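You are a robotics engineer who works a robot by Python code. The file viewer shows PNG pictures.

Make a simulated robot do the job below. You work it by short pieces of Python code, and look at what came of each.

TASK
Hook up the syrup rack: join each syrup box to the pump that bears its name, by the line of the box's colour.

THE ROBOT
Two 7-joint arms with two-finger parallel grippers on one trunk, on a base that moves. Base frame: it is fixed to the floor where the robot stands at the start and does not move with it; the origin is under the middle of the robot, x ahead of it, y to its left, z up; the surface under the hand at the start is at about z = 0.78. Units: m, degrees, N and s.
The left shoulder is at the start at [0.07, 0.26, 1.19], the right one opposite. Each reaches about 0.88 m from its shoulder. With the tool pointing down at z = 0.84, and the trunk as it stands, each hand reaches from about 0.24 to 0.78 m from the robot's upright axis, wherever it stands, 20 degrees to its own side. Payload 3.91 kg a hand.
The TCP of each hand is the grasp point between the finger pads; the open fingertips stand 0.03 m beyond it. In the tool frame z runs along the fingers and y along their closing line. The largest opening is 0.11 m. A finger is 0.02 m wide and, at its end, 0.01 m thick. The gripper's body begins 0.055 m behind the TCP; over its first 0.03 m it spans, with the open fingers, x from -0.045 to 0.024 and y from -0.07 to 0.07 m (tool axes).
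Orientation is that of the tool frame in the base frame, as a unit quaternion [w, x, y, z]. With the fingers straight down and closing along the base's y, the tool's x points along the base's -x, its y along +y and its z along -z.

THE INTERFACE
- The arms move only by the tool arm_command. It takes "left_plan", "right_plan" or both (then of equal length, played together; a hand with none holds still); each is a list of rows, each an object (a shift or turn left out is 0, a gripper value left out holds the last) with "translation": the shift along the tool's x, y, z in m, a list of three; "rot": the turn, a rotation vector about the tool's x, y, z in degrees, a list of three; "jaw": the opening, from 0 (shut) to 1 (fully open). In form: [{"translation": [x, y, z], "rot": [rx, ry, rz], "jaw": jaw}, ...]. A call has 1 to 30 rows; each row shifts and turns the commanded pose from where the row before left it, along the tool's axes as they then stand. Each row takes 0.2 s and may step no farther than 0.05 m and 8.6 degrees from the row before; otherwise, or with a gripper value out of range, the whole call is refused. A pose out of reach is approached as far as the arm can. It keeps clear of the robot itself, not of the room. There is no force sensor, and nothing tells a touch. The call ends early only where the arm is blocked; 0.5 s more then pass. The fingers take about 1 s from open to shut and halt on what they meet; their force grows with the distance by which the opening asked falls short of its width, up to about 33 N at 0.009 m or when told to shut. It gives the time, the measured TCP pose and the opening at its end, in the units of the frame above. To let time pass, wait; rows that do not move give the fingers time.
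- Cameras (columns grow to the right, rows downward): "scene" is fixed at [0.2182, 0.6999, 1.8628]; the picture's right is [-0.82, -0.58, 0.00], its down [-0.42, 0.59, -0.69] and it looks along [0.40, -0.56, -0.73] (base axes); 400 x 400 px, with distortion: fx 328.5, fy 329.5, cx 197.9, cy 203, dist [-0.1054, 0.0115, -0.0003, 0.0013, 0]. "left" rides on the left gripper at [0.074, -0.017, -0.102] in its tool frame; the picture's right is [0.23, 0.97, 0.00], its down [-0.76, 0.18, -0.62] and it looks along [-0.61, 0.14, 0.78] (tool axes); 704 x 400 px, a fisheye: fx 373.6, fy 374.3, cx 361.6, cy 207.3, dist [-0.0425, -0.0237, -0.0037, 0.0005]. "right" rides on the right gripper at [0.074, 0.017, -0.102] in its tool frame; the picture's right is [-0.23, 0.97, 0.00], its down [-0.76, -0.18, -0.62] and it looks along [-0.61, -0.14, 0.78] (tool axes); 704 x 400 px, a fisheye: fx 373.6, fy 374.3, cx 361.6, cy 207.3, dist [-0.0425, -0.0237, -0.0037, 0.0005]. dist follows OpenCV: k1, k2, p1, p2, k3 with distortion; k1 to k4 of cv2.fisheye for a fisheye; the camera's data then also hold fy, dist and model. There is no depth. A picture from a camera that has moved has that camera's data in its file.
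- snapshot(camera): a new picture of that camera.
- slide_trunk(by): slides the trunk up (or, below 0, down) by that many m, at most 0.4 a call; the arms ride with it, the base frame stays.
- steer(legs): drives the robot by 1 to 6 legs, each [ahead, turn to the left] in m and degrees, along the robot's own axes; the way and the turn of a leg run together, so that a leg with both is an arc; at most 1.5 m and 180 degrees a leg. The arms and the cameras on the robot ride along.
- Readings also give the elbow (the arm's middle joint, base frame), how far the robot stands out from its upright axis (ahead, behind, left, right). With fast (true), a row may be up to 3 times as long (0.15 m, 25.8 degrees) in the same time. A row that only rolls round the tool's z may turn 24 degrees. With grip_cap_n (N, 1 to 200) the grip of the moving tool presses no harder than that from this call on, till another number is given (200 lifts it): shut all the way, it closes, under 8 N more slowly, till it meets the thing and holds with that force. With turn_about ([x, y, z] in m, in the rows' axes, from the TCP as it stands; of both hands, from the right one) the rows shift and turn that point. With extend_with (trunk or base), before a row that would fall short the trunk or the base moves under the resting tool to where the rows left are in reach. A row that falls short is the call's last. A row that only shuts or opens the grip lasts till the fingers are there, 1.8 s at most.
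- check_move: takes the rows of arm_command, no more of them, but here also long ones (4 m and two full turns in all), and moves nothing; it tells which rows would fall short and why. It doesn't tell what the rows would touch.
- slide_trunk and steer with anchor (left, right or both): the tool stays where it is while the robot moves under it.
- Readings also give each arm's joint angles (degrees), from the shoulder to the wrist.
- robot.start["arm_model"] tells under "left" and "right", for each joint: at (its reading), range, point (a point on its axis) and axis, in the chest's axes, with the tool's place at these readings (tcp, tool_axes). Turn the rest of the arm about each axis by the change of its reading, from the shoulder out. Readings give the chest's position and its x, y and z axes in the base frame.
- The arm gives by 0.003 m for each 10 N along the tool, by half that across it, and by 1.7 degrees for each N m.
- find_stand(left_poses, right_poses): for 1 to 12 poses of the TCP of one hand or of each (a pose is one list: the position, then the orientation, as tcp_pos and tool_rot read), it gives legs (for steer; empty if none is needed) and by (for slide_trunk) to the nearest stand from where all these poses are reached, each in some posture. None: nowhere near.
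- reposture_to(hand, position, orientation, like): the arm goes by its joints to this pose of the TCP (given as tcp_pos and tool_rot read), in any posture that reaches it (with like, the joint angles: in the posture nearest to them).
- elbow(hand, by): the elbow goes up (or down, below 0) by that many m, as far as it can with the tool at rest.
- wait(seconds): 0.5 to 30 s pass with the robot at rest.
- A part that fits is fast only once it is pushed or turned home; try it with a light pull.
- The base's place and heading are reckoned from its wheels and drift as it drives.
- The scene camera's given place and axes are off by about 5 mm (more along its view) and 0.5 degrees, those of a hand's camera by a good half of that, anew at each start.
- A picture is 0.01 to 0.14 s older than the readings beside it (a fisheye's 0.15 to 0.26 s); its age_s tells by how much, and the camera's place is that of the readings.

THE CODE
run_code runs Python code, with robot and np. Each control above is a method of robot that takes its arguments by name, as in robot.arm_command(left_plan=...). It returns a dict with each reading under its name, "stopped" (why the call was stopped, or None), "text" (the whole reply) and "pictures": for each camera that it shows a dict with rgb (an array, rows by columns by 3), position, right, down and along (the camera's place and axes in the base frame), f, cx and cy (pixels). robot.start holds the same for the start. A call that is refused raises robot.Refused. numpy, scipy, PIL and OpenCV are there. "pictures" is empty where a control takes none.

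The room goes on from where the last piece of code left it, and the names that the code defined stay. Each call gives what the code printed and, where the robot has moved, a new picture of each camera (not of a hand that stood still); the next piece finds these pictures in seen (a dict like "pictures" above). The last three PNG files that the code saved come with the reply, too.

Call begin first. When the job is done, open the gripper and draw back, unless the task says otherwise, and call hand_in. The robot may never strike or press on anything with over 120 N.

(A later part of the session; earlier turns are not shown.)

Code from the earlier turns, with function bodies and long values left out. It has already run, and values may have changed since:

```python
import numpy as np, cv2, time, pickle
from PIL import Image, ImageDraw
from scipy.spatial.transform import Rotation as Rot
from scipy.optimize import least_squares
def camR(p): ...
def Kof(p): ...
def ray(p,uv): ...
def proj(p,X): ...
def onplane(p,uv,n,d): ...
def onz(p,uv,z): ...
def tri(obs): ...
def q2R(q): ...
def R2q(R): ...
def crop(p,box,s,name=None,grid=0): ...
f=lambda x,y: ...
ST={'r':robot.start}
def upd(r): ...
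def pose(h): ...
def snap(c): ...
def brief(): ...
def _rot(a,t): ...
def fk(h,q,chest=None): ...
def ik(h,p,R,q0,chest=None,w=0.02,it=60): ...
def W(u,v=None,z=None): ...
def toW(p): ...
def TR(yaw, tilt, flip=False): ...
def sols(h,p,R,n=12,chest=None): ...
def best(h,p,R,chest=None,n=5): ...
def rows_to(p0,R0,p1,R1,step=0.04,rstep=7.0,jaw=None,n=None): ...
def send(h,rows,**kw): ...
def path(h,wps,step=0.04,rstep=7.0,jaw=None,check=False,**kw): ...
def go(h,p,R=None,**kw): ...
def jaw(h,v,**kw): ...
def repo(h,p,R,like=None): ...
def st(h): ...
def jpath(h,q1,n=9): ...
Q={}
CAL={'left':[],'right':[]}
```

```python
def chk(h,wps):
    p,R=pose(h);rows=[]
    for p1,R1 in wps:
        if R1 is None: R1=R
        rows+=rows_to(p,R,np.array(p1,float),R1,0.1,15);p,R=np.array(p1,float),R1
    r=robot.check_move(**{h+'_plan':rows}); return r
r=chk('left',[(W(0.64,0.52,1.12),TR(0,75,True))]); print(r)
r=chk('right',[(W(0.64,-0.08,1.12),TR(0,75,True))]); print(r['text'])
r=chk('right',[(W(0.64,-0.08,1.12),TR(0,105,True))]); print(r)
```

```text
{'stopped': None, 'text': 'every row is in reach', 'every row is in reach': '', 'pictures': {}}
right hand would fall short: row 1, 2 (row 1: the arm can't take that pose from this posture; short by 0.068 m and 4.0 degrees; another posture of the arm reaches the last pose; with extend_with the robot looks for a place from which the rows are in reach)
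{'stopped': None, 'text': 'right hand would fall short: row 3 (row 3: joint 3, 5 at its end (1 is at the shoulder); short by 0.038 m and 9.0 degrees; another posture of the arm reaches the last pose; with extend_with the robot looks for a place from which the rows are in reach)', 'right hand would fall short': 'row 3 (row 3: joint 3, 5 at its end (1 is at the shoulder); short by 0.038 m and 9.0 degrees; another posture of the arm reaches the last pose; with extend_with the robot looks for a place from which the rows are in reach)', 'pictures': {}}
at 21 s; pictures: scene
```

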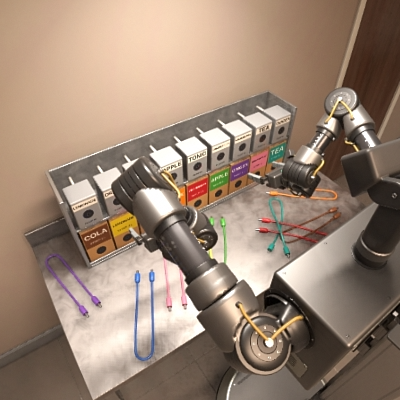

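```python
def ok(h,wps):
    t=chk(h,wps)['text']
    if not t.startswith('every row'): print('CHK',t[:230]); return False
    return True
def sgo(h,p,R=None,**kw):
    if ok(h,[(p,R)]): go(h,p,R,**kw); return True
    return False
views={'left':[(0.60,0.52,1.10,0,55),(0.65,0.58,1.16,0,65),(0.65,0.42,1.15,-20,65),(0.64,0.40,1.0,-10,65),(0.64,0.58,0.96,20,60),(0.62,0.52,0.93,-20,45)],
       'right':[(0.60,0.0,1.10,0,55),(0.65,-0.12,1.17,0,62),(0.65,0.06,1.15,20,65),(0.64,0.08,1.0,10,65),(0.64,-0.12,0.96,-15,60),(0.62,-0.05,0.93,20,45)]}
for h in views:
    for u,v,z,yw,tl in views[h]:
        if sgo(h,W(u,v,z),TR(yw,tl,True)): CAL[h].append(snap(h)); st(h)
def sheet(ims,cols,name):
    w,hh=ims[0].size; rows=-(-len(ims)//cols); o=Image.new('RGB',(w*cols,hh*rows))
    for i,m in enumerate(ims): o.paste(m,((i%cols)*w,(i//cols)*hh))
    o.save(name)
for h in CAL: sheet([crop(p,(0,0,704,290),1) for p in CAL[h][2:]],2,h+'.png')
```

```text
CHK left hand would fall short: row 1 (row 1: joint 3 at its end (1 is at the shoulder); short by 0.054 m and 13.0 degrees; another posture of the arm reaches the last pose; with extend_with the robot looks for a place from which the 
OFF left [0.0009 0.0029 0.0008] 0.2 deg | 
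left W [0.6509 0.5829 1.1608] zdir [ 0.9073 -0.0025 -0.4205] w 0.11 q [115.0, 45.8, -122.5, 112.8, -33.8, -45.7, -40.2] elb [0.31 0.79 1.37] chest 1.2691
OFF left [-0.0023 -0.0023 -0.0002] 0.1 deg | 
left W [0.6477 0.4177 1.1498] zdir [ 0.8521 -0.3105 -0.4214] w 0.11 q [109.9, 32.7, -118.9, 111.1, -23.3, -41.5, -49.4] elb [0.36 0.72 1.37] chest 1.2681
left W [0.6413 0.3999 1.0007] zdir [ 0.8911 -0.1598 -0.4248] w 0.11 q [93.5, 23.4, -125.6, 104.5, -10.9, -60.1, -51.1] elb [0.4  0.67 1.27] chest 1.2656
left W [0.6403 0.5791 0.9599] zdir [ 0.8158  0.2947 -0.4976] w 0.11 q [78.9, 37.2, -101.4, 99.9, -49.5, -69.9, -27.2] elb [0.36 0.74 1.19] chest 1.2627
OFF left [ 0.0007  0.003  -0.0022] 0.2 deg | 
left W [0.6207 0.523  0.9278] zdir [ 0.6645 -0.239  -0.708 ] w 0.11 q [89.6, 40.6, -123.3, 100.1, -16.3, -29.7, -66.4] elb [0.35 0.76 1.25] chest 1.2682
CHK right hand would fall short: row 1 (row 1: the arm can't take that pose from this posture; short by 0.058 m and 12.0 degrees; another posture of the arm reaches the last pose; with extend_with the robot looks for a place from whic
CHK right hand would fall short: row 1 (row 1: the arm can't take that pose from this posture; short by 0.097 m and 2.0 degrees; another posture of the arm reaches the last pose; with extend_with the robot looks for a place from which
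CHK right hand would fall short: row 1, 2 (row 1: the arm can't take that pose from this posture; short by 0.065 m and 10.0 degrees; another posture of the arm reaches the last pose; with extend_with the robot looks for a place from w
CHK right hand would fall short: row 1, 2 (row 1: the arm can't take that pose from this posture; short by 0.062 m and 5.0 degrees; another posture of the arm reaches the last pose; with extend_with the robot looks for a place from wh
CHK right hand would fall short: row 1 (row 1: the arm can't take that pose from this posture; short by 0.094 m and 8.0 degrees; another posture of the arm reaches the last pose; with extend_with the robot looks for a place from which
CHK right hand would fall short: row 1, 2 (row 1: the arm can't take that pose from this posture; short by 0.084 m and 14.0 degrees; another posture of the arm reaches the last pose; with extend_with the robot looks for a place from w
Traceback (most recent call last):
  File "code12", line 18, in <module>
    for h in CAL: sheet([crop(p,(0,0,704,290),1) for p in CAL[h][2:]],2,h+'.png')
                  ~~~~~^^^^^^^^^^^^^^^^^^^^^^^^^^^^^^^^^^^^^^^^^^^^^^^^^^^^^^^^^^
  File "code12", line 15, in sheet
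    w,hh=ims[0].size; rows=-(-len(ims)//cols); o=Image.new('RGB',(w*cols,hh*rows))
         ~~~^^^
IndexError: list index out of range
at 30 s; pictures: scene, left, left.png
```

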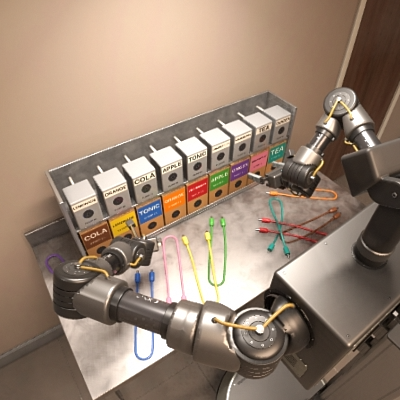

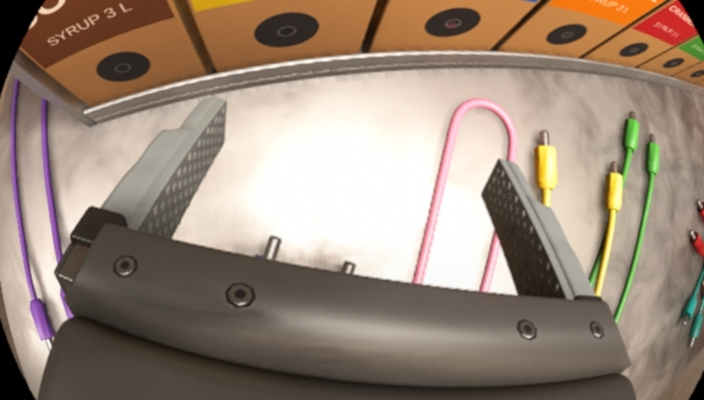

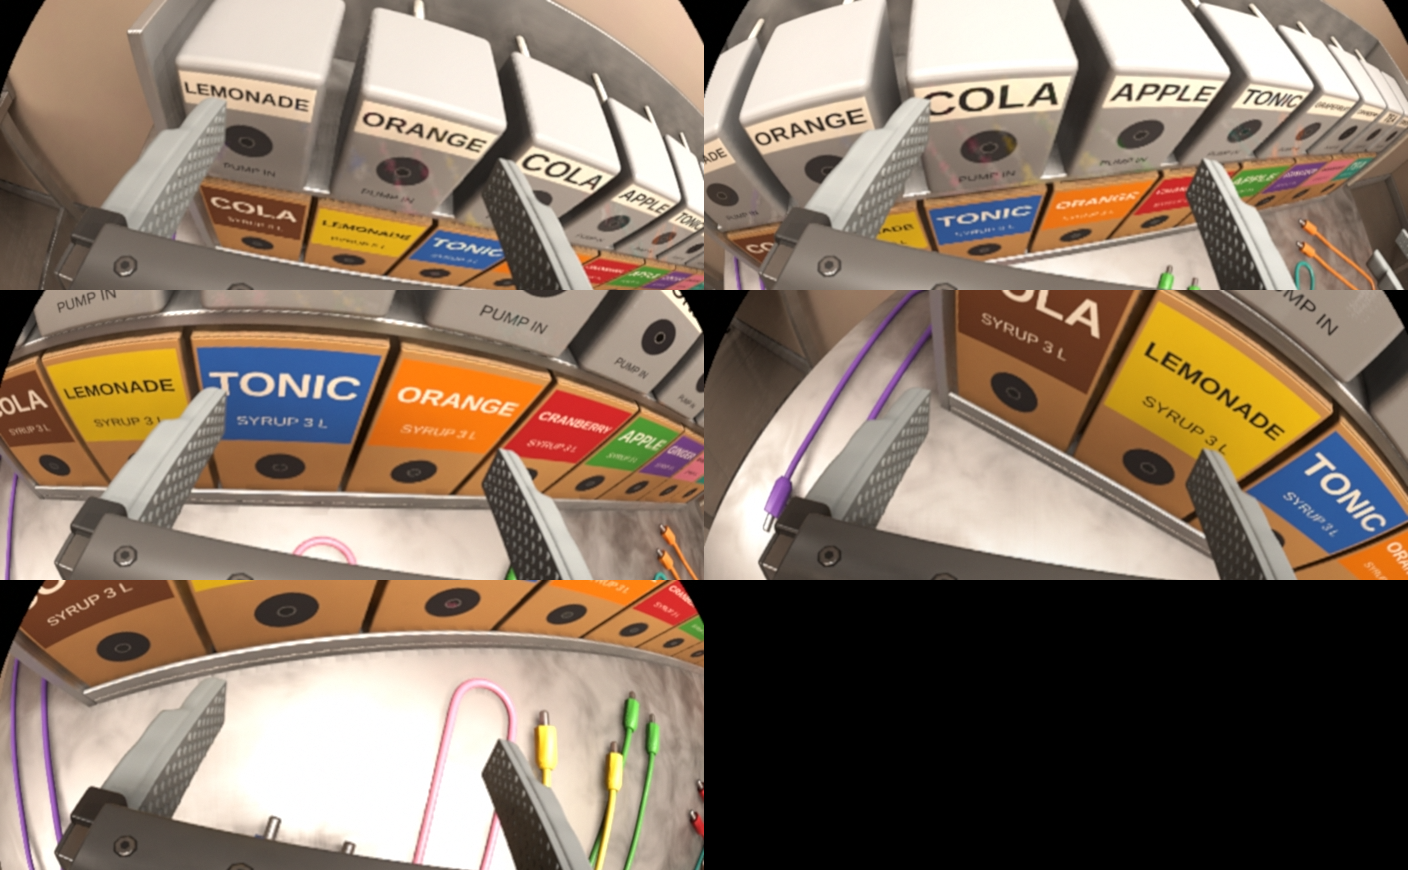

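```python
def nearq(h,p,R,q0=None,chest=None):
    q,e,m,P=ik(h,p,R,ST['r'][h+'_joint angles'] if q0 is None else q0,chest,it=80); return q,e,m
q,e,m=nearq('right',W(0.63,-0.02,1.12),TR(0,55,True),[110,40,-118,112,-35,-45,-40]); print(q,e,m); jpath('right',q,4)
repo('right',W(0.63,-0.02,1.12),TR(0,55,True),q); st('right')
h='right'
for u,v,z,yw,tl in views[h][1:]:
    if sgo(h,W(u,v,z),TR(yw,tl,True)): CAL[h].append(snap(h)); st(h)
sheet([crop(p,(0,0,704,290),1) for p in CAL[h][2:]],2,h+'.png')
```

```text
[ 96.3754  49.9478 -93.3297 114.9334 -61.8244 -44.6591 -34.6351] 3.5645109143579045e-16 22.17563545487282
    [0.55 0.02 1.07] elb [ 0.41 -0.11  1.36] wr [0.38 0.02 1.14]
    [0.57 0.02 1.07] elb [ 0.39 -0.16  1.34] wr [0.41 0.03 1.16]
    [0.6  0.01 1.08] elb [ 0.37 -0.21  1.31] wr [0.44 0.02 1.19]
    [ 0.63 -0.02  1.12] elb [ 0.33 -0.25  1.3 ] wr [ 0.47 -0.02  1.23]
right W [ 0.631  -0.0184  1.1195] zdir [ 0.82    0.0014 -0.5724] w 0.1102 q [96.7, 49.8, -92.3, 115.0, -63.2, -44.1, -34.0] elb [ 0.33 -0.25  1.3 ] chest 1.2633
right W [ 0.6489 -0.122   1.1715] zdir [ 0.8835  0.0011 -0.4684] w 0.1102 q [95.8, 64.3, -88.9, 110.0, -45.7, -37.1, -59.0] elb [ 0.26 -0.31  1.29] chest 1.2678
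right W [0.6504 0.0609 1.1492] zdir [ 0.8498  0.3114 -0.4252] w 0.1102 q [89.3, 50.0, -89.3, 113.2, -33.4, -39.5, -67.7] elb [ 0.33 -0.25  1.27] chest 1.2733
right W [0.6418 0.0791 1.0002] zdir [ 0.8904  0.1576 -0.427 ] w 0.1102 q [71.4, 43.2, -98.9, 108.4, 0.4, -56.8, -87.9] elb [ 0.35 -0.22  1.17] chest 1.2734
OFF right [-0.0024 -0.0008 -0.003 ] 0.3 deg | 
right W [ 0.6376 -0.1208  0.957 ] zdir [ 0.8382 -0.2257 -0.4965] w 0.1102 q [66.0, 56.6, -93.8, 102.6, -7.9, -59.7, -73.7] elb [ 0.28 -0.28  1.18] chest 1.2722
OFF right [0.0013 0.0021 0.0025] 0.2 deg | 
right W [ 0.6213 -0.0479  0.9325] zdir [ 0.6634  0.2457 -0.7068] w 0.1102 q [71.7, 56.2, -95.0, 99.2, -25.4, -24.8, -83.5] elb [ 0.29 -0.28  1.2 ] chest 1.2749
at 40 s; pictures: scene, right, right.png
```

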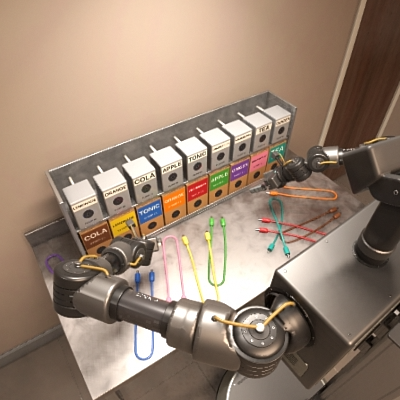

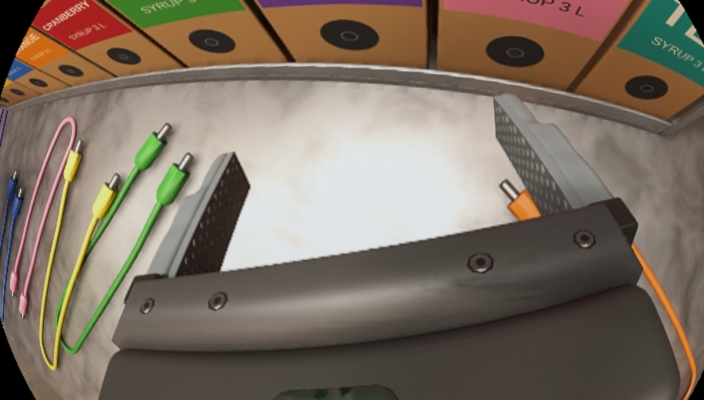

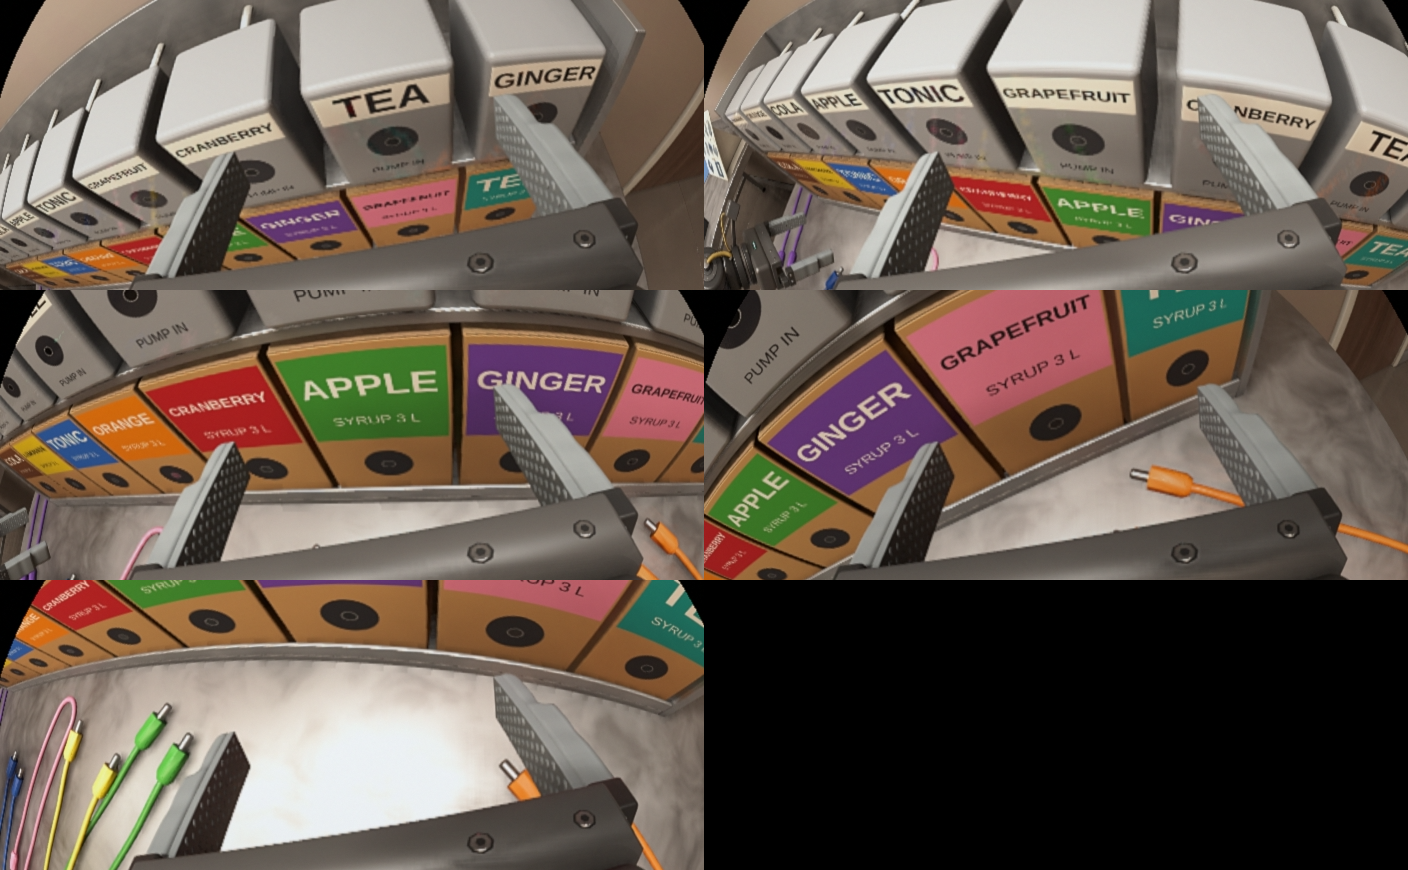

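```python
h='left'
p=W(0.60,0.50,0.96);R=TR(0,45,True)
repo(h,p,R,ST['r']['left_joint angles'])
def res(h,p,R):
    pp,RR=pose(h); pf,Rf,_,_=fk(h,ST['r'][h+'_joint angles'])
    print((toW(pp-p)*1000).round(1),np.degrees(toW(Rot.from_matrix(RR@R.T).as_rotvec())).round(2),'fk',(toW(pf-p)*1000).round(1),np.degrees(toW(Rot.from_matrix(Rf@R.T).as_rotvec())).round(2),ST['r']['chest position'],ST['r']['robot x, y, heading'],ST['r']['clock'])
res(h,p,R)
TEST=[]
for d in [(0.02,0,0),(-0.02,0,0),(0,0.02,0),(0,-0.02,0),(0,0,0.02),(0,0,-0.02),(0,0,0),(0,0,0),(0.001,0,0),(-0.001,0,0),(0,-0.1,0),(0,0.1,0)]:
    p1=p+W(d); send(h,rows_to(p,R,p1,R)); p=p1; print(d,end=' ');res(h,p,R); TEST.append((p,snap(h)))
```

```text
[ 1.4 -0.5  0.4] [-0.15  0.05 -0.27] fk [0.5 0.2 1.3] [-0.05 -0.14 -0.25] [0.0889, 0.2574, 1.2752] [0.089, 0.2539, -21.0] 41.8
(0.02, 0, 0) [-0.1 -0.9 -1.7] [-0.1   0.05 -0.37] fk [-0.7  0.2 -0.3] [-0.09  0.13 -0.24] [0.0895, 0.257, 1.2752] [0.089, 0.2539, -21.0] 42.4
(-0.02, 0, 0) [-1.1  0.7  0.4] [-0.14 -0.21 -0.17] fk [-0.4  0.7  1. ] [-0.16 -0.18 -0.18] [0.0886, 0.2577, 1.2752] [0.089, 0.2539, -21.0] 43.1
(0, 0.02, 0) [-0.9  1.3 -1.2] [-0.1  -0.2  -0.27] fk [-0.8  0.3  0.1] [-0.15 -0.02 -0.28] [0.089, 0.258, 1.2752] [0.089, 0.254, -21.0] 43.9
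(0, -0.02, 0) [-0.1  1.2  0.6] [-0.04 -0.19 -0.12] fk [0.6 0.8 1.4] [-0.08 -0.12 -0.25] [0.0888, 0.2579, 1.2752] [0.089, 0.2539, -21.0] 44.7
(0, 0, 0.02) [ 0.6  1.8 -1.1] [-0.04  0.07 -0.22] fk [ 0.9  2.1 -0.2] [-0.16 -0.02 -0.22] [0.0892, 0.2574, 1.2752] [0.089, 0.2539, -21.0] 45.6
(0, 0, -0.02) [ 0.7  0.5 -1. ] [-0.07 -0.09 -0.38] fk [1.4 1.5 0.7] [-0.04 -0.08 -0.21] [0.0888, 0.2574, 1.2752] [0.089, 0.2539, -21.0] 46.3
(0, 0, 0) [ 0.5  0.6 -0.9] [-0.07 -0.09 -0.38] fk [1.4 1.6 0.8] [-0.05 -0.09 -0.21] [0.0888, 0.2575, 1.2752] [0.089, 0.254, -21.0] 46.5
(0, 0, 0) [ 0.5  0.6 -0.9] [-0.12 -0.1  -0.28] fk [1.4 1.5 0.7] [-0.05 -0.08 -0.21] [0.0888, 0.2574, 1.2752] [0.089, 0.2539, -21.0] 46.8
(0.001, 0, 0) [-0.4  0.6 -0.9] [-0.12 -0.1  -0.28] fk [0.4 1.6 0.7] [-0.05 -0.08 -0.21] [0.0889, 0.2575, 1.2752] [0.089, 0.2539, -21.0] 47.1
(-0.001, 0, 0) [-0.1 -0.4  0.3] [-0.07 -0.09 -0.38] fk [0.3 0.5 1.4] [-0.12 -0.1  -0.34] [0.0889, 0.2575, 1.2752] [0.089, 0.2539, -21.0] 47.6
(0, -0.1, 0) [-0.3  0.2 -1.6] [-0.09  0.06 -0.12] fk [-1.1  1.8 -1.6] [-0.01 -0.04 -0.17] [0.089, 0.2578, 1.2708] [0.089, 0.254, -21.0] 48.8
(0, 0.1, 0) [-0.2  1.7  0.4] [-0.04  0.07 -0.22] fk [-0.8  1.   0.4] [-0.08 -0.1  -0.25] [0.0886, 0.2568, 1.2702] [0.089, 0.2539, -21.0] 50.0
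at 50 s; pictures: scene, left
```

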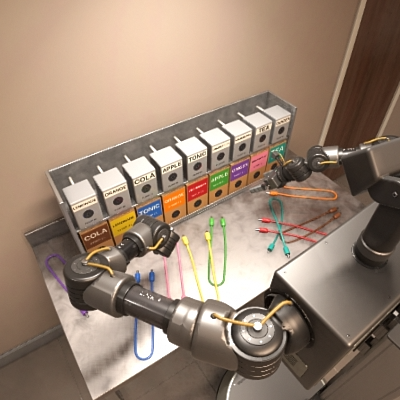

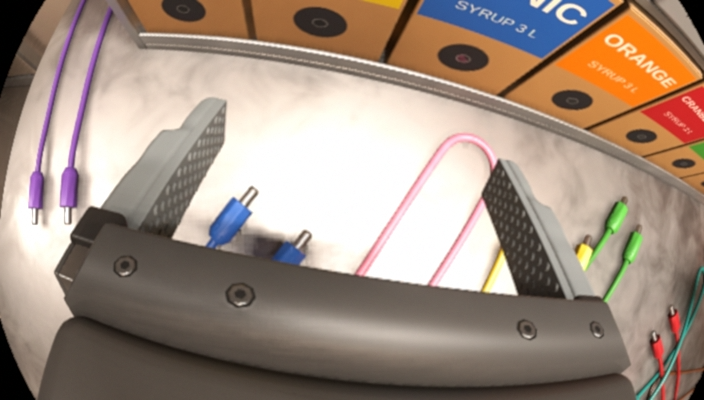

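```python
lib5 = r'''
from scipy import ndimage as ndi
def rectify(p,c,e1,e2,h1,h2,res):
    a=np.arange(-h1,h1+1e-9,res);b=np.arange(-h2,h2+1e-9,res);A,B=np.meshgrid(a,b)
    X=c+A[...,None]*e1+B[...,None]*e2
    uv=proj(p,X.reshape(-1,3)).reshape(A.shape+(2,)).astype(np.float32)
    return cv2.remap(p['rgb'],uv[...,0],uv[...,1],cv2.INTER_CUBIC),uv
def fitcirc(P):
    A=np.c_[2*P,np.ones(len(P))];s=np.linalg.lstsq(A,(P**2).sum(1),rcond=None)[0];return s[:2],np.sqrt(s[2]+s[:2]@s[:2])
EV=W(0,-1,0);EZ=np.array([0,0,-1.])
def detsock(p,c,r0=0.0172,minin=0.55):
    uv=proj(p,c)[0]
    if not(8<uv[0]<696 and 4<uv[1]<290): return None
    res=0.0004;hh=0.036
    im,UV=rectify(p,c,EV,EZ,hh,hh,res);g=im.astype(float)[...,0]*.6+im[...,1]*.4
    valid=(UV[...,0]>1)&(UV[...,0]<702)&(UV[...,1]>1)&(UV[...,1]<398)
    n=g.shape[0];yy,xx=np.mgrid[:n,:n]-(n-1)/2;rr=np.hypot(xx,yy)*res
    k=((rr<r0-0.002)&(rr>0.007))*-1.;k/=-k.sum();k2=((rr>r0+0.002)&(rr<r0+0.006))*1.;k+=k2/k2.sum()
    s=cv2.filter2D(np.clip(g,0,150),-1,k);s[rr>0.014]=-1e9;j,i=np.unravel_index(s.argmax(),s.shape);cc=np.array([i,j],float)
    for it in range(2):
        P=[];rs=np.arange(r0-0.005,r0+0.005,0.0002)/res
        for a in np.linspace(0,2*np.pi,72,endpoint=False):
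            x=cc[0]+rs*np.cos(a);y=cc[1]+rs*np.sin(a);pr=ndi.map_coordinates(g,[y,x],order=1,mode='nearest')
            if ndi.map_coordinates(valid*1.,[y,x],order=1).min()<.99: continue
            lo,hi=pr[:8].mean(),pr[-8:].mean()
            if hi<lo*1.35+5: continue
            t=(lo+hi)/2;m=np.where((pr[:-1]<t)&(pr[1:]>=t))[0]
            if len(m)!=1: continue
            m=m[0];r=rs[m]+(rs[1]-rs[0])*(t-pr[m])/(pr[m+1]-pr[m]);P.append(cc+r*np.array([np.cos(a),np.sin(a)]))
        if len(P)<72*minin: return None
        P=np.array(P);w=np.ones(len(P),bool)
        for _ in range(5):
            cc,r=fitcirc(P[w]);e=np.abs(np.linalg.norm(P-cc,axis=1)-r);w=e<max(1.0,2.2*np.median(e))
        if w.sum()<72*minin: return None
    X=c+(cc[0]-(n-1)/2)*res*EV+(cc[1]-(n-1)/2)*res*EZ
    return dict(X=X,uv=proj(p,X)[0],r=r*res,n=int(w.sum()),e=float(np.sqrt((e[w]**2).mean())*res))
'''
open('lib5.py','w').write(lib5); exec(lib5)
p=TEST[0][1]
print(toW(tri([(CAL['left'][1],(296,152.5)),(CAL['left'][-1],(286,30))])[0]))
print(toW(tri([(CAL['left'][1],(474,21)),(CAL['left'][3],(989-704,147))])[0]))
print(toW(tri([(CAL['right'][1],(423,138.5)),(CAL['right'][-1],(349,35))])[0]))
print(toW(tri([(CAL['right'][1],(252,11)),(CAL['right'][3],(1070-704,141))])[0]))
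for h in CAL:
    p=CAL[h][2];tp,tR=p['tcp'];print(h,tR.T@(p['position']-tp),(tR.T@camR(p)).T)
    p=CAL[h][4];tp,tR=p['tcp'];print(h,tR.T@(p['position']-tp),(tR.T@camR(p)).T)
```

```text
[0.7403 0.5377 0.8444]
[0.7268 0.4279 1.0603]
[ 0.7073 -0.0185  0.8924]
[0.7313 0.0919 1.0599]
left [ 0.0739 -0.0159 -0.1029] [[ 0.23    0.9732  0.0009]
 [-0.7611  0.1805 -0.623 ]
 [-0.6064  0.1426  0.7822]]
left [ 0.0728 -0.0164 -0.1007] [[ 0.2273  0.9738 -0.001 ]
 [-0.7614  0.1771 -0.6236]
 [-0.6071  0.1425  0.7817]]
right [ 0.0731  0.0178 -0.1034] [[-0.2273  0.9738 -0.0008]
 [-0.7608 -0.1781 -0.6241]
 [-0.6079 -0.1412  0.7814]]
right [ 0.0721  0.0175 -0.1036] [[-0.2273  0.9738  0.0014]
 [-0.7626 -0.1772 -0.6221]
 [-0.6055 -0.1425  0.783 ]]
at 50 s; pictures: none, as the robot has not moved
```

```python
lib6 = r'''
def _orth(M):
    u,s,vt=np.linalg.svd(M); return u@vt
NOM={'left':(np.array([0.074,-0.017,-0.102]),_orth(np.array([[0.228,0.9737,0],[-0.7615,0.1783,-0.623],[-0.6067,0.1421,0.7821]]).T)),
     'right':(np.array([0.074,0.017,-0.102]),_orth(np.array([[-0.228,0.9737,0],[-0.7615,-0.1783,-0.623],[-0.6067,-0.1421,0.7821]]).T))}
MNT={'left':np.zeros(6),'right':np.zeros(6)}
def mount(h,m=None):
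    m=MNT[h] if m is None else m
    return NOM[h][0]+m[:3],Rot.from_rotvec(m[3:6]).as_matrix()@NOM[h][1]
def withpose(p,h,tp,tR,m=None):
    c,R=mount(h,m);Rc=tR@R;q=dict(p);q.update(position=tp+tR@c,right=Rc[:,0],down=Rc[:,1],along=Rc[:,2],tcp=(tp,tR),hand=h);return q
def avgtcp(p,h):
    tp,tR=p['tcp'];R2=camR(p)@NOM[h][1].T;Rm=_orth(tR+R2);p2=p['position']-Rm@NOM[h][0];return (tp+p2)/2,Rm
'''
open('lib6.py','w').write(lib6); exec(lib6)
SK={('b',i):W(0.739,0.648-0.1105*i,0.845) for i in range(9)};SK.update({('p',i):W(0.733,0.648-0.1105*i,1.056) for i in range(9)})
VW=[(h,p,*avgtcp(p,h)) for h in CAL for p in CAL[h]]+[('left',TEST[i][1],*avgtcp(TEST[i][1],'left')) for i in(0,2,4,10)]
def BA(VW,D):
    obs=[]
    for k,(h,p,tp,tR) in enumerate(VW):
        q=withpose(p,h,tp+D[k,:3],Rot.from_rotvec(D[k,3:]).as_matrix()@tR)
        for s,c in SK.items():
            if np.linalg.norm(c-q['position'])>0.42: continue
            d=detsock(q,c,minin=0.75)
            if d and d['e']<0.0005: obs.append((k,s,d['uv'],d['r']))
    keys=list(SK);n=len(VW)
    def un(x): return {'left':x[:6],'right':x[6:12]},x[12:66].reshape(18,3),x[66:].reshape(n,6)
    S0=np.array([SK[s] for s in keys])
    def fr(x):
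        M,X,Dd=un(x);r=[]
        for k,(h,p,tp,tR) in enumerate(VW):
            o=[a for a in obs if a[0]==k]
            if not o: continue
            q=withpose(p,h,tp+Dd[k,:3],Rot.from_rotvec(Dd[k,3:]).as_matrix()@tR,M[h])
            r.append((proj(q,X[[keys.index(a[1]) for a in o]])-np.array([a[2] for a in o])).ravel()/0.25)
        return np.r_[np.concatenate(r),(x[:12]/np.tile([.003]*3+[.005]*3,2)),(Dd/([.0007]*3+[.002]*3)).ravel(),(X-S0).ravel()/0.02]
    x0=np.r_[MNT['left'],MNT['right'],S0.ravel(),D.ravel()]
    s=least_squares(fr,x0,loss='soft_l1',x_scale=1e-3,max_nfev=25);M,X,D=un(s.x)
    MNT.update(M);SK.update(dict(zip(keys,X)));cov=np.sqrt(np.diag(np.linalg.inv(s.jac.T@s.jac)))
    print(len(obs),'rms px',np.sqrt(np.mean(s.fun[:2*len(obs)]**2))*.25,'r',np.median([a[3] for a in obs]))
    return D,obs,cov
D=np.zeros((len(VW),6))
for it in range(3): D,obs,cov=BA(VW,D)
for h in MNT: print(h,MNT[h][:3]*1000,np.degrees(MNT[h][3:]))
print(cov[:12]*1000)
for i,s in enumerate(SK): print(s,toW(SK[s]),sum(a[1]==s for a in obs),(cov[12+3*i:15+3*i]*1000).round(1))
print((D*1000).round(1))
```

```text
58 rms px 0.47673907272389104 r 0.01964912675986242
60 rms px 0.07047962100484102 r 0.01944023956064206
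61 rms px 0.07431298689682443 r 0.01942854679125284
left [-3.5506 -1.4521  5.491 ] [-0.0948 -0.1227 -0.2762]
right [-2.307   0.1871 -2.2964] [0.3244 0.013  0.1379]
[1.6409 1.602  1.5912 2.9945 3.1563 2.3797 1.9342 1.8862 2.0102 4.596  3.3793 3.1283]
('b', 0) [0.7356 0.6477 0.8483] 6 [2.6 1.7 2.9]
('b', 1) [0.7337 0.5375 0.8508] 7 [2.  1.6 2.8]
('b', 2) [0.7349 0.4275 0.8487] 8 [1.8 1.4 2.2]
('b', 3) [0.7347 0.3174 0.8487] 7 [1.8 1.4 2.2]
('b', 4) [0.7349 0.2066 0.8482] 4 [1.8 1.5 2.3]
('b', 5) [0.7352 0.096  0.8482] 3 [2.8 1.7 2.7]
('b', 6) [ 0.735  -0.0144  0.8488] 2 [10.4  5.4 15.3]
('b', 7) [ 0.7365 -0.1267  0.8455] 2 [2.9 2.4 3.5]
('b', 8) [ 0.7365 -0.2392  0.8449] 1 [ 7.2 11.2 15.2]
('p', 0) [0.7361 0.6494 1.0503] 2 [2.6 1.5 2.5]
('p', 1) [0.7327 0.539  1.0554] 1 [ 8.5  8.6 16.2]
('p', 2) [0.7332 0.4272 1.0547] 3 [1.9 1.5 1.9]
('p', 3) [0.7337 0.3171 1.0542] 6 [1.8 1.5 1.8]
('p', 4) [0.7343 0.2059 1.0536] 5 [1.8 1.5 1.9]
('p', 5) [0.734  0.0945 1.0548] 2 [3.1 1.7 3.2]
('p', 6) [ 0.733 -0.015  1.056] 0 [20. 20. 20.]
('p', 7) [ 0.742  -0.1314  1.0441] 2 [2.7 2.2 3.2]
('p', 8) [ 0.733 -0.236  1.056] 0 [20. 20. 20.]
[[  0.1  -0.1  -0.    0.1  -0.1  -0.2]
 [  0.1   0.7   0.1  -0.6   0.3  -0.1]
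 [ -1.3  -0.2   0.2  -1.9   1.   -0. ]
 [  0.4  -1.6   0.3  -0.9  -0.4   0.5]
 [  1.7   0.   -0.9   0.5  -0.5  -0.4]
 [  0.3   0.9  -0.6   0.1   0.3   1.6]
 [ -0.   -0.4  -0.8   2.1  -0.1   0.5]
 [  0.2  -0.4   1.6   9.2  -1.  -26. ]
 [ -0.5   3.9  -0.5   0.2   1.2   1.9]
 [ -4.8   0.3  -0.7  -0.2   1.6   1.1]
 [  1.7  -0.6   0.3  -0.8  -0.6  -0.2]
 [  0.5   0.   -0.6  -0.4  -1.2  -3.7]
 [  0.2  -0.    0.4  -0.6  -0.3   1.6]
 [  0.    0.   -0.   -0.   -0.    0. ]
 [ -9.1   3.9   1.1  -0.5   0.4   1.1]
 [ -0.8  -2.3  -0.2  -0.1   0.6  -1.2]
 [  0.    0.5   0.7   0.1  -0.5  -0.3]
 [  0.   -0.4   0.3  -0.2  -0.4  -2.4]]
at 50 s; pictures: none, as the robot has not moved
```

```python
lib7 = r'''
CMD={}
def cur(h): return CMD[h] if h in CMD else pose(h)
def path(h,wps,step=0.04,rstep=7.0,jaw=None,quiet=False,**kw):
    p,R=cur(h);rows=[]
    for p1,R1 in wps:
        if R1 is None: R1=R
        rows+=rows_to(p,R,np.array(p1,float),R1,step,rstep,jaw);p,R=np.array(p1,float),R1
    CMD.pop(h,None)
    r=send(h,rows,**kw)
    pp,RR=pose(h); e=np.linalg.norm(pp-p); a=np.degrees(Rot.from_matrix(RR.T@R).magnitude())
    head=r['text'].split('clock')[0].strip()
    if not r['stopped'] and not head and e<0.012 and a<4: CMD[h]=(p,R)
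    if (e>0.0035 or a>1.5 or head) and not quiet: print('OFF',h,toW(pp-p),round(a,1),'deg |',head[:300])
    return r
def repo(h,p,R,like=None):
    kw={} if like is None else {'like':[float(x) for x in like]}
    CMD.pop(h,None)
    r=upd(robot.reposture_to(hand=h,position=[float(x) for x in p],orientation=R2q(R),**kw))
    if np.linalg.norm(pose(h)[0]-p)<0.004: CMD[h]=(np.array(p),R)
    else: print('REPO OFF',toW(pose(h)[0]-p))
    return r
def chk(h,wps):
    p,R=cur(h);rows=[]
    for p1,R1 in wps:
        if R1 is None: R1=R
        rows+=rows_to(p,R,np.array(p1,float),R1,0.05,8);p,R=np.array(p1,float),R1
    if len(rows)>30:
        p,R=cur(h);rows=[]
        for p1,R1 in wps:
            if R1 is None: R1=R
            rows+=rows_to(p,R,np.array(p1,float),R1,0.2,30);p,R=np.array(p1,float),R1
    return robot.check_move(**{h+'_plan':rows})
def look(h,wait=True):
    if wait: upd(robot.wait(seconds=0.5))
    p=snap(h)
    if h=='scene': return p
    tp,tR=avgtcp(p,h)
    if h in CMD and np.linalg.norm(CMD[h][0]-tp)<0.003:
        tp=(tp+CMD[h][0])/2; tR=_orth(tR*2+CMD[h][1])
    q=withpose(p,h,tp,tR); q['cmd']=CMD.get(h); return q
def rollz(R,a): return R@Rot.from_euler('z',a,degrees=True).as_matrix()
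'''
open('lib7.py','w').write(lib7); exec(lib7)
detsock.__defaults__=(0.0195,0.55)
C2={'left':[],'right':[]}
base=[(0.62,0.03,0.97,0,55,0),(0.64,0.08,0.96,25,60,30),(0.64,0.02,0.97,10,60,-40),(0.65,-0.08,0.97,-30,60,-20),(0.65,-0.08,0.97,-15,62,45),(0.66,-0.02,0.90,0,62,0),(0.65,0.0,1.06,0,68,0),(0.66,0.07,1.15,0,62,10),(0.66,-0.05,1.14,-10,60,-35),(0.66,-0.12,1.14,-15,58,30),(0.64,0.0,1.02,0,50,0)]
for h,v0,sg in(('left',0.50,1),('right',-0.03,-1)):
    repo(h,W(0.60,v0,0.96),TR(0,45,True),ST['r'][h+'_joint angles'])
    for u,dv,z,yw,tl,ro in base:
        if sgo(h,W(u,v0+sg*dv,z),rollz(TR(sg*yw,tl,True),sg*ro)): C2[h].append(look(h))
    print(h,len(C2[h]));st(h)
```

```text
left 11
left W [0.6412 0.5003 1.019 ] zdir [ 0.7663  0.0011 -0.6425] w 0.11 q [75.2, 36.4, -81.0, 102.8, -58.9, -53.8, -45.3] elb [0.36 0.74 1.2 ] chest 1.2771
right 11
right W [ 0.6427 -0.0294  1.0198] zdir [ 0.7645  0.0026 -0.6446] w 0.1102 q [64.0, 48.8, -65.3, 105.3, -55.3, -50.5, -60.5] elb [ 0.31 -0.25  1.17] chest 1.2759
at 103 s; pictures: scene, right, left
```

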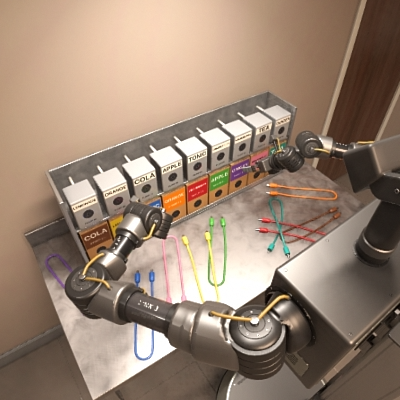

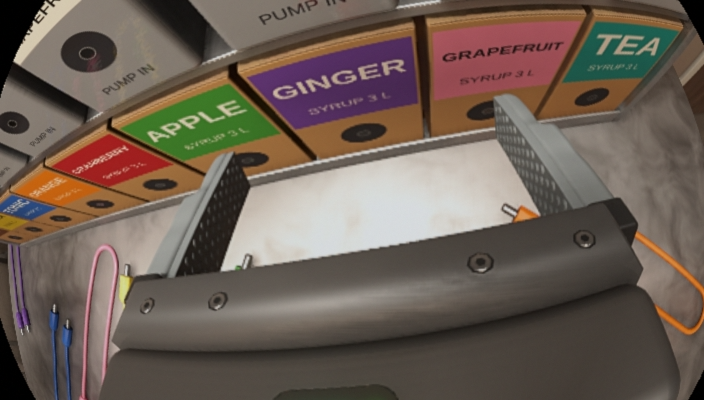

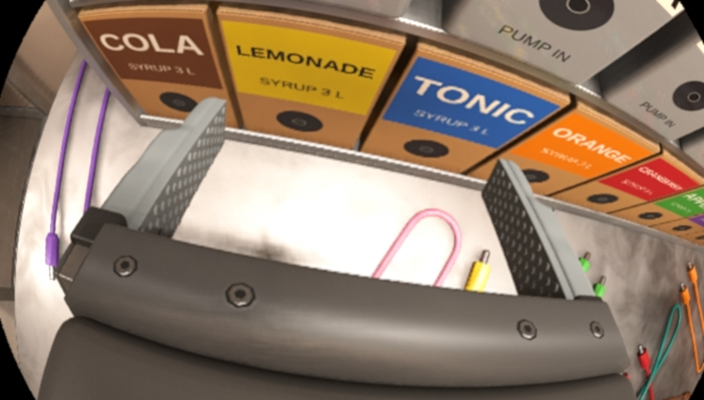

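```python
SK={('b',i):W(0.735,0.648-0.1105*i,0.8485) for i in range(9)};SK.update({('p',i):W(0.734,0.648-0.1105*i,1.054) for i in range(9)})
MNT={'left':np.zeros(6),'right':np.zeros(6)}
VW=[(h,p,*p['tcp']) for h in C2 for p in C2[h]]
D=np.zeros((len(VW),6))
for it in range(3): D,obs,cov=BA(VW,D)
for h in MNT: print(h,MNT[h][:3]*1000,np.degrees(MNT[h][3:]))
print(cov[:12]*1000)
for i,s in enumerate(SK): print(s,toW(SK[s]),sum(a[1]==s for a in obs),(cov[12+3*i:15+3*i]*1000).round(1))
print((D*1000).round(1))
```

```text
89 rms px 0.04075508940523833 r 0.01936190443666285
89 rms px 0.041357518418828614 r 0.01964564259252821
87 rms px 0.03849844451586254 r 0.01965195358248569
left [-3.5126 -0.3943  3.8056] [-0.043  -0.2007 -0.2933]
right [-1.1992 -0.7911 -4.7014] [-0.0652 -0.2098  0.174 ]
[0.6997 0.5986 0.9784 1.9582 1.9722 1.7527 0.6612 0.6256 0.9479 1.9935 1.9352 1.6394]
('b', 0) [0.7331 0.6465 0.8498] 4 [1.5 0.8 1.5]
('b', 1) [0.7328 0.5365 0.85  ] 7 [1.1 0.6 1.2]
('b', 2) [0.7327 0.4265 0.85  ] 8 [0.9 0.7 0.9]
('b', 3) [0.7325 0.3164 0.85  ] 5 [0.9 0.7 0.9]
('b', 4) [0.7324 0.2064 0.8501] 5 [0.9 0.6 0.8]
('b', 5) [0.7326 0.0966 0.8498] 6 [1.  0.6 0.9]
('b', 6) [ 0.7328 -0.0138  0.8493] 7 [1.  0.6 1. ]
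('b', 7) [ 0.7326 -0.1245  0.8494] 6 [1.  0.9 1.2]
('b', 8) [ 0.7325 -0.235   0.8495] 4 [1.1 1.6 1.7]
('p', 0) [0.7337 0.6465 1.0533] 1 [11.5  1.7 16.3]
('p', 1) [0.7327 0.5361 1.0549] 4 [1.  0.6 0.8]
('p', 2) [0.7325 0.4264 1.0551] 5 [0.9 0.6 0.7]
('p', 3) [0.7324 0.3164 1.055 ] 7 [0.9 0.7 0.7]
('p', 4) [0.7323 0.2064 1.0552] 5 [0.9 0.6 0.7]
('p', 5) [0.7322 0.0964 1.0552] 6 [0.9 0.6 0.7]
('p', 6) [ 0.7323 -0.0138  1.0552] 4 [1.  0.6 0.7]
('p', 7) [ 0.7314 -0.1238  1.0558] 2 [1.1 1.  1.1]
('p', 8) [ 0.7335 -0.2365  1.0543] 1 [ 5.5 17.3  8.5]
[[ 0.2 -0.   0.4 -0.2 -0.5  0.4]
 [ 0.5  0.  -0.1  0.8 -0.6 -0.9]
 [ 0.1  0.2  0.   0.2 -0.9  0.6]
 [-0.   0.5  0.5  0.6  0.1 -0.1]
 [ 0.3 -0.7 -0.1  0.   0.2  0.1]
 [-0.1  0.1 -0.2  0.6  0.   0.8]
 [ 0.3  0.5 -0.5  1.1  0.8 -0.3]
 [-0.7 -0.4  0.2 -0.8  0.4 -0.6]
 [-0.6  0.2 -0.2 -1.   1.5  0.7]
 [-0.4  0.  -0.2  0.2  0.3 -0.3]
 [-0.  -0.3 -0.4 -0.6  0.4  0. ]
 [ 0.2  0.2 -0.   0.1 -0.1 -0.2]
 [-0.1  0.2 -0.4 -0.   0.5  0.2]
 [ 0.1  0.2  0.1 -0.3 -0.3  1. ]
 [-0.3  0.3  0.1  0.3 -0.1  0.6]
 [ 0.1 -0.1  0.1 -0.7  0.1  0.5]
 [-0.   0.4  0.   1.4 -0.4 -0.5]
 [-0.  -1.2  0.7 -0.3  0.4 -1.2]
 [ 0.1 -0.3  0.3  0.1 -0.4 -0.9]
 [ 0.2  0.3 -0.1 -0.6 -0.5  0.6]
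 [-0.4 -0.5 -0.1  0.1  0.1 -0.8]
 [ 0.3 -0.2  0.2 -0.  -0.4 -0.4]]
at 103 s; pictures: none, as the robot has not moved
```

```python
SK={(k,i):W(0.7325,0.6464-0.110*i,z) for i in range(9) for k,z in(('b',0.8499),('p',1.0550))}
h='left';PV=[]
for pos,yw,tl in[((0.57,0.57,0.88),-25,40),((0.60,0.56,0.87),-25,15),((0.56,0.52,0.86),20,55),((0.60,0.60,0.86),-70,45)]:
    if sgo(h,W(pos),TR(yw,tl,True)): PV.append(look(h))
sheet([crop(p,(0,0,704,290),1) for p in PV],2,'l.png')
```

```text
at 113 s; pictures: scene, left, l.png
```

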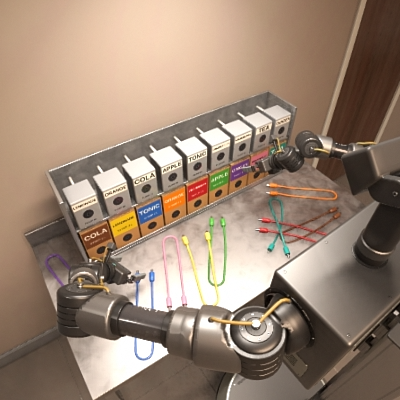

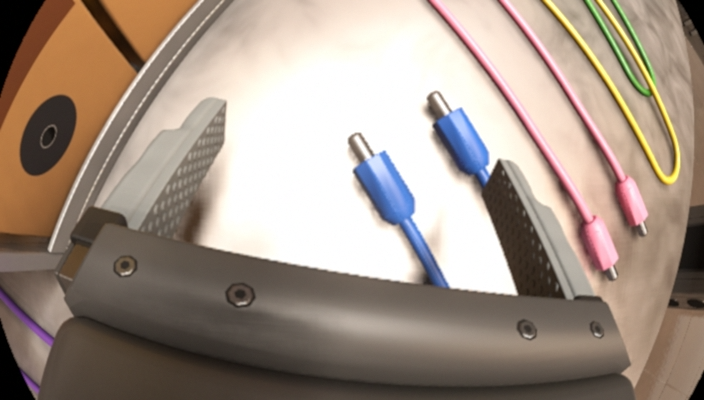

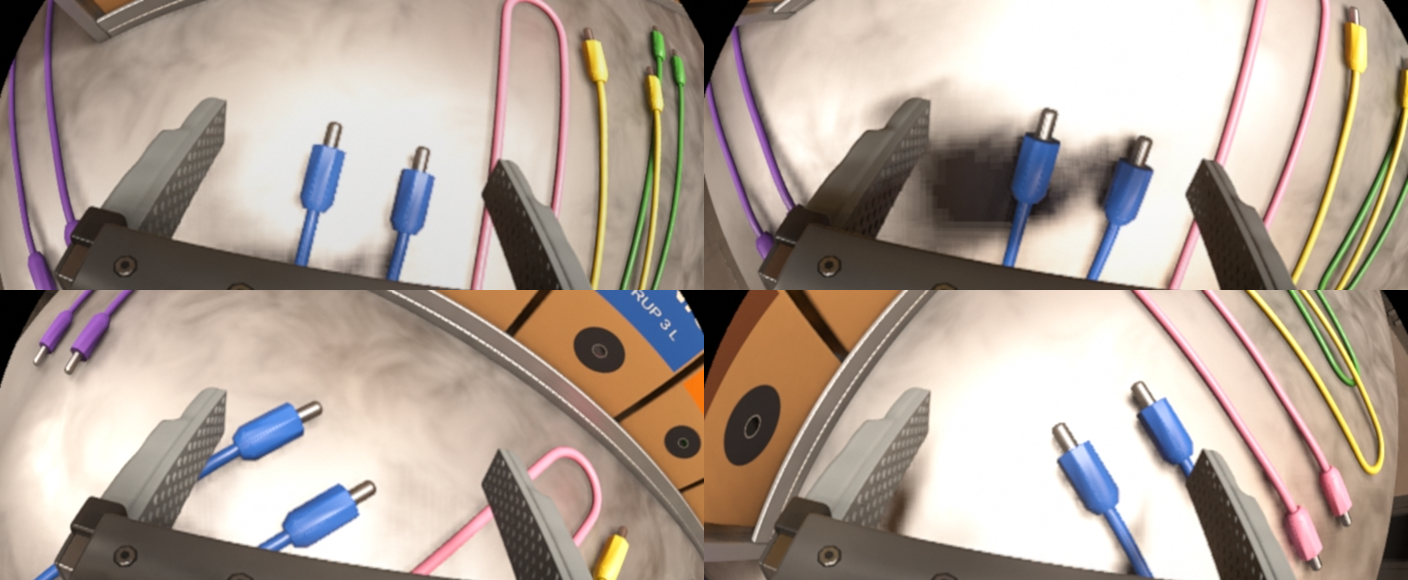

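```python
lib8 = r'''
def ydir(yaw): return W(np.cos(np.radians(yaw)),np.sin(np.radians(yaw)),0)
def topview(p,c,yaw=0,h1=0.03,h2=0.045,res=0.0002,grid=0.01):
    f=ydir(yaw);r=ydir(yaw-90)
    im,_=rectify(p,np.array(c),r,-f,h1,h2,res);im=Image.fromarray(im)
    if grid:
        d=ImageDraw.Draw(im,'RGBA')
        for k in range(-int(h1/grid+1e-6),int(h1/grid+1e-6)+1):
            x=(h1+k*grid)/res;d.line([x,0,x,im.height],fill=(0,0,0,140 if k==0 else 50))
        for k in range(-int(h2/grid+1e-6),int(h2/grid+1e-6)+1):
            y=(h2+k*grid)/res;d.line([0,y,im.width,y],fill=(0,0,0,140 if k==0 else 50))
    return im
'''
open('lib8.py','w').write(lib8); exec(lib8)
X,e=tri([(PV[0],(334.5,123)),(PV[1],(1049-704,109)),(PV[2],(321,407-290)),(PV[3],(1059-704,424-290))]);print(toW(X),e)
X2,e=tri([(PV[0],(315,210)),(PV[1],(1026-704,204)),(PV[2],(236,445-290)),(PV[3],(1106-704,511-290))]);print(toW(X2),e)
d=toW(X-X2);yw=np.degrees(np.arctan2(d[1],d[0]));print(yw,np.linalg.norm(d))
sheet([topview(p,X-0.025*ydir(yw),yw) for p in PV],4,'l.png')
```

```text
[0.6142 0.5606 0.7883] [array([ 1.7, -0.9]), array([1.8, 0.8]), array([-1.4, -0.5]), array([-2. ,  1.3])]
[0.5682 0.5861 0.7926] [array([-2.2, -0.2]), array([-1.4, -2.1]), array([-0.5,  0.7]), array([ 3.8, -1.6])]
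-28.983178728729744 0.052733821079101025
at 113 s; pictures: l.png
```

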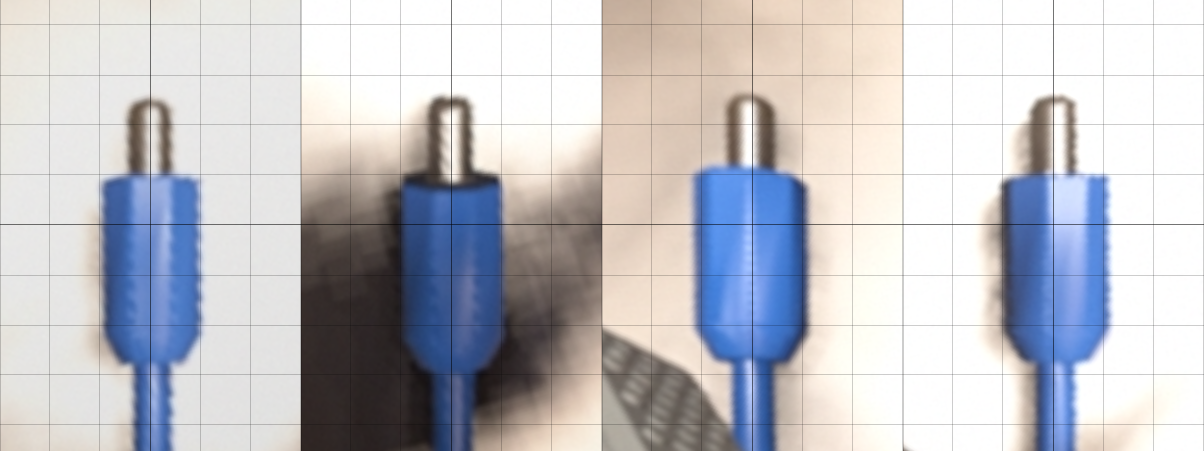

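```python
def hp(im):
    g=im.astype(np.float32).mean(2); g=np.log(g+10); return cv2.GaussianBlur(g,(0,0),1.5)-cv2.GaussianBlur(g,(0,0),8)
for (a,b,c) in[(PV[2],C2['left'][5],(0.68,0.56)),(PV[2],PV[3],(0.675,0.53)),(C2['right'][5],C2['right'][3],(0.68,-0.01)),(C2['right'][5],C2['right'][0],(0.68,-0.01))]:
    zs=np.arange(0.770,0.792,0.0005);sc_=[]
    for z in zs:
        A=hp(rectify(a,W(*c,z),EV,W(1,0,0),0.03,0.025,0.0005)[0]);B=hp(rectify(b,W(*c,z),EV,W(1,0,0),0.03,0.025,0.0005)[0])
        sc_.append(np.corrcoef(A.ravel(),B.ravel())[0,1])
    print(zs[np.argmax(sc_)],max(sc_))
def toolcam(p,h): return withpose(p,h,np.zeros(3),np.eye(3))
ims=[]
for h,p in(('left',PV[0]),('right',C2['right'][5])):
    q=toolcam(p,h)
    for y in(-0.055,0.055): 
        im,_=rectify(q,np.array([0,y,0.01]),np.array([1.,0,0]),np.array([0,0,-1.]),0.025,0.04,0.00015);im=Image.fromarray(np.clip(im*1.4,0,255).astype(np.uint8));d=ImageDraw.Draw(im,'RGBA')
        for x in(-.01,0,.01): d.line([(x+.025)/.00015,0,(x+.025)/.00015,600],fill=(255,0,0,120))
        for z in(.03,.02,.01,0): d.line([0,(.05-z)/.00015,400,(.05-z)/.00015],fill=(255,0,0,120))
        ims.append(im)
sheet(ims,4,'l.png')
```

```text
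0.7759999999999994 0.04780911281979046
0.7779999999999991 0.601211669413238
0.7774999999999992 0.013666755622155335
0.7799999999999989 0.1734423620426956
at 113 s; pictures: l.png
```

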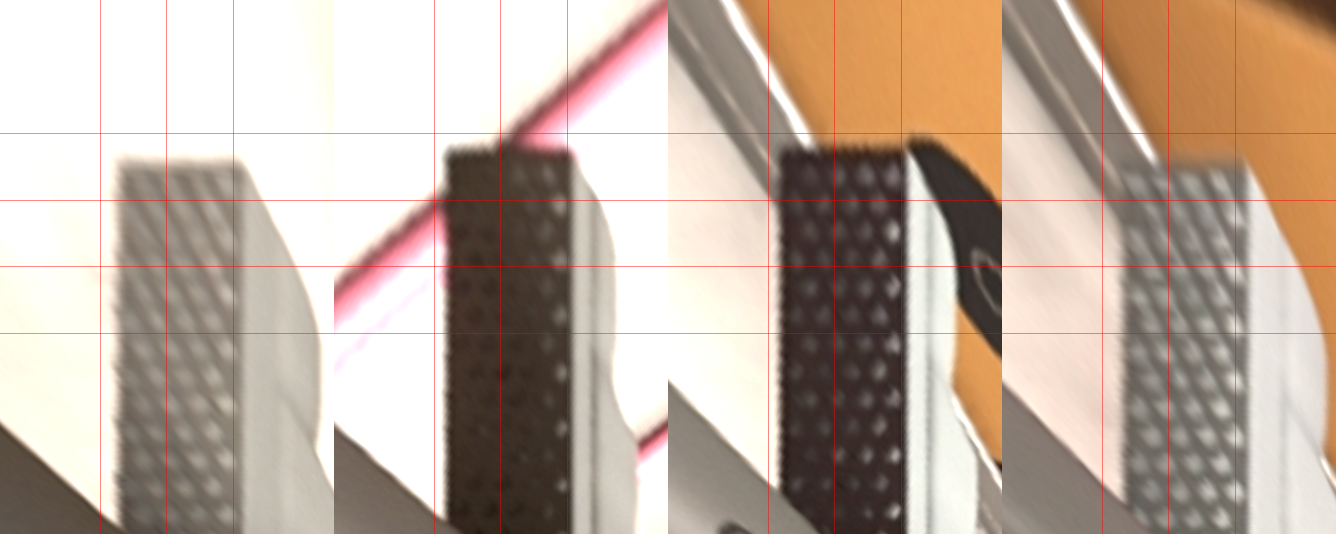

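```python
lib9 = r'''
ZT=0.7795; ZP=0.7885
def bodymask(h,uv):
    x,y=uv[...,0],uv[...,1]
    if h=='left': lim=np.interp(x,[0,55,70,110,300,600,630,704],[400,400,200,215,258,288,400,400])
    else: lim=np.interp(x,[0,100,125,170,400,620,650,690,704],[400,400,268,268,240,190,260,330,400])
    return (y<lim-3)&(x>2)&(x<701)&(y>1)&(np.hypot(x-361.6,y-207.3)<372)
def ortho(ps,u0=0.26,u1=0.78,v0=-0.40,v1=0.92,res=0.001,z=0.784,name='map.png',fw=None):
    c=W((u0+u1)/2,(v0+v1)/2,z);best=None
    for p in ps:
        im,uv=rectify(p,c,EV,W(-1,0,0),(v1-v0)/2,(u1-u0)/2,res)
        a=np.arange(im.shape[1])*res;b=np.arange(im.shape[0])*res;V,U=np.meshgrid(v1-a,u1-b);cp=toW(p['position'])
        d=np.sqrt((U-cp[0])**2+(V-cp[1])**2+(z-cp[2])**2);cost=d*d/(cp[2]-z)
        if 'hand' in p:
            h=p['hand'];m=bodymask(h,uv);M=np.zeros((400,704),np.uint8);w=p.get('w',0.11)/2;q=withpose(p,h,np.zeros(3),np.eye(3))
            for s in(-1,1):
                P=np.array([[x,s*(w+y),zz] for x in(-.012,.014) for y,zz in((-.001,.031),(.011,.031),(-.001,-.05),(.024,-.05),(.02,-.005))])
                cv2.fillConvexPoly(M,cv2.convexHull(proj(q,P).astype(np.int32)),1)
            m&=cv2.remap(M,uv[...,0],uv[...,1],cv2.INTER_NEAREST)==0
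        else: m=(uv[...,0]>0)&(uv[...,0]<399)&(uv[...,1]>0)&(uv[...,1]<399);cost=cost+10
        cost=np.where(m,cost,1e9)
        if best is None: best=np.full(cost.shape,1e8);out=np.zeros_like(im)
        k=cost<best;out[k]=im[k];best[k]=cost[k]
    im=Image.fromarray(out);d=ImageDraw.Draw(im,'RGBA')
    for v in np.arange(np.ceil(v0*10)/10,v1,0.1): x=(v1-v)/res;d.line([x,0,x,im.height],fill=(0,0,0,45));d.text((x+2,im.height-12),'%.1f'%v,fill=(0,200,255))
    for u in np.arange(np.ceil(u0*10)/10,u1,0.1): y=(u1-u)/res;d.line([0,y,im.width,y],fill=(0,0,0,45));d.text((2,y),'%.1f'%u,fill=(0,200,255))
    if name: im.save(name)
    return im
_look=look
def look(h,wait=True):
    p=_look(h,wait)
    if h!='scene': p['w']=ST['r'][h+'_gripper_width']
    return p
'''
open('lib9.py','w').write(lib9); exec(lib9)
OV=[]
for h,lst in(('left',[(0.58,0.66,1.05,0,35),(0.44,0.66,1.05,0,15),(0.44,0.42,1.05,0,15),(0.58,0.40,1.05,0,35)]),('right',[(0.58,0.10,1.05,0,35),(0.44,0.08,1.05,0,15),(0.44,-0.16,1.05,0,15),(0.58,-0.14,1.05,0,35)])):
    for u,v,z,yw,tl in lst:
        if sgo(h,W(u,v,z),TR(yw,tl,True)): OV.append(look(h))
    if h=='left': sgo(h,W(0.55,0.6,1.05),TR(0,35,True))
    st(h)
ortho(OV);
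```

```text
left W [0.5514 0.6    1.0497] zdir [ 0.5723 -0.0041 -0.82  ] w 0.11 q [110.6, 48.2, -119.6, 118.6, -56.5, -26.4, -26.0] elb [0.3  0.8  1.35] chest 1.2681
right W [ 0.5798 -0.1417  1.0495] zdir [ 0.5761  0.0038 -0.8173] w 0.1102 q [108.1, 62.1, -115.9, 109.2, -53.1, -20.5, -46.7] elb [ 0.27 -0.3   1.32] chest 1.2712
at 134 s; pictures: scene, right, left, map.png
```

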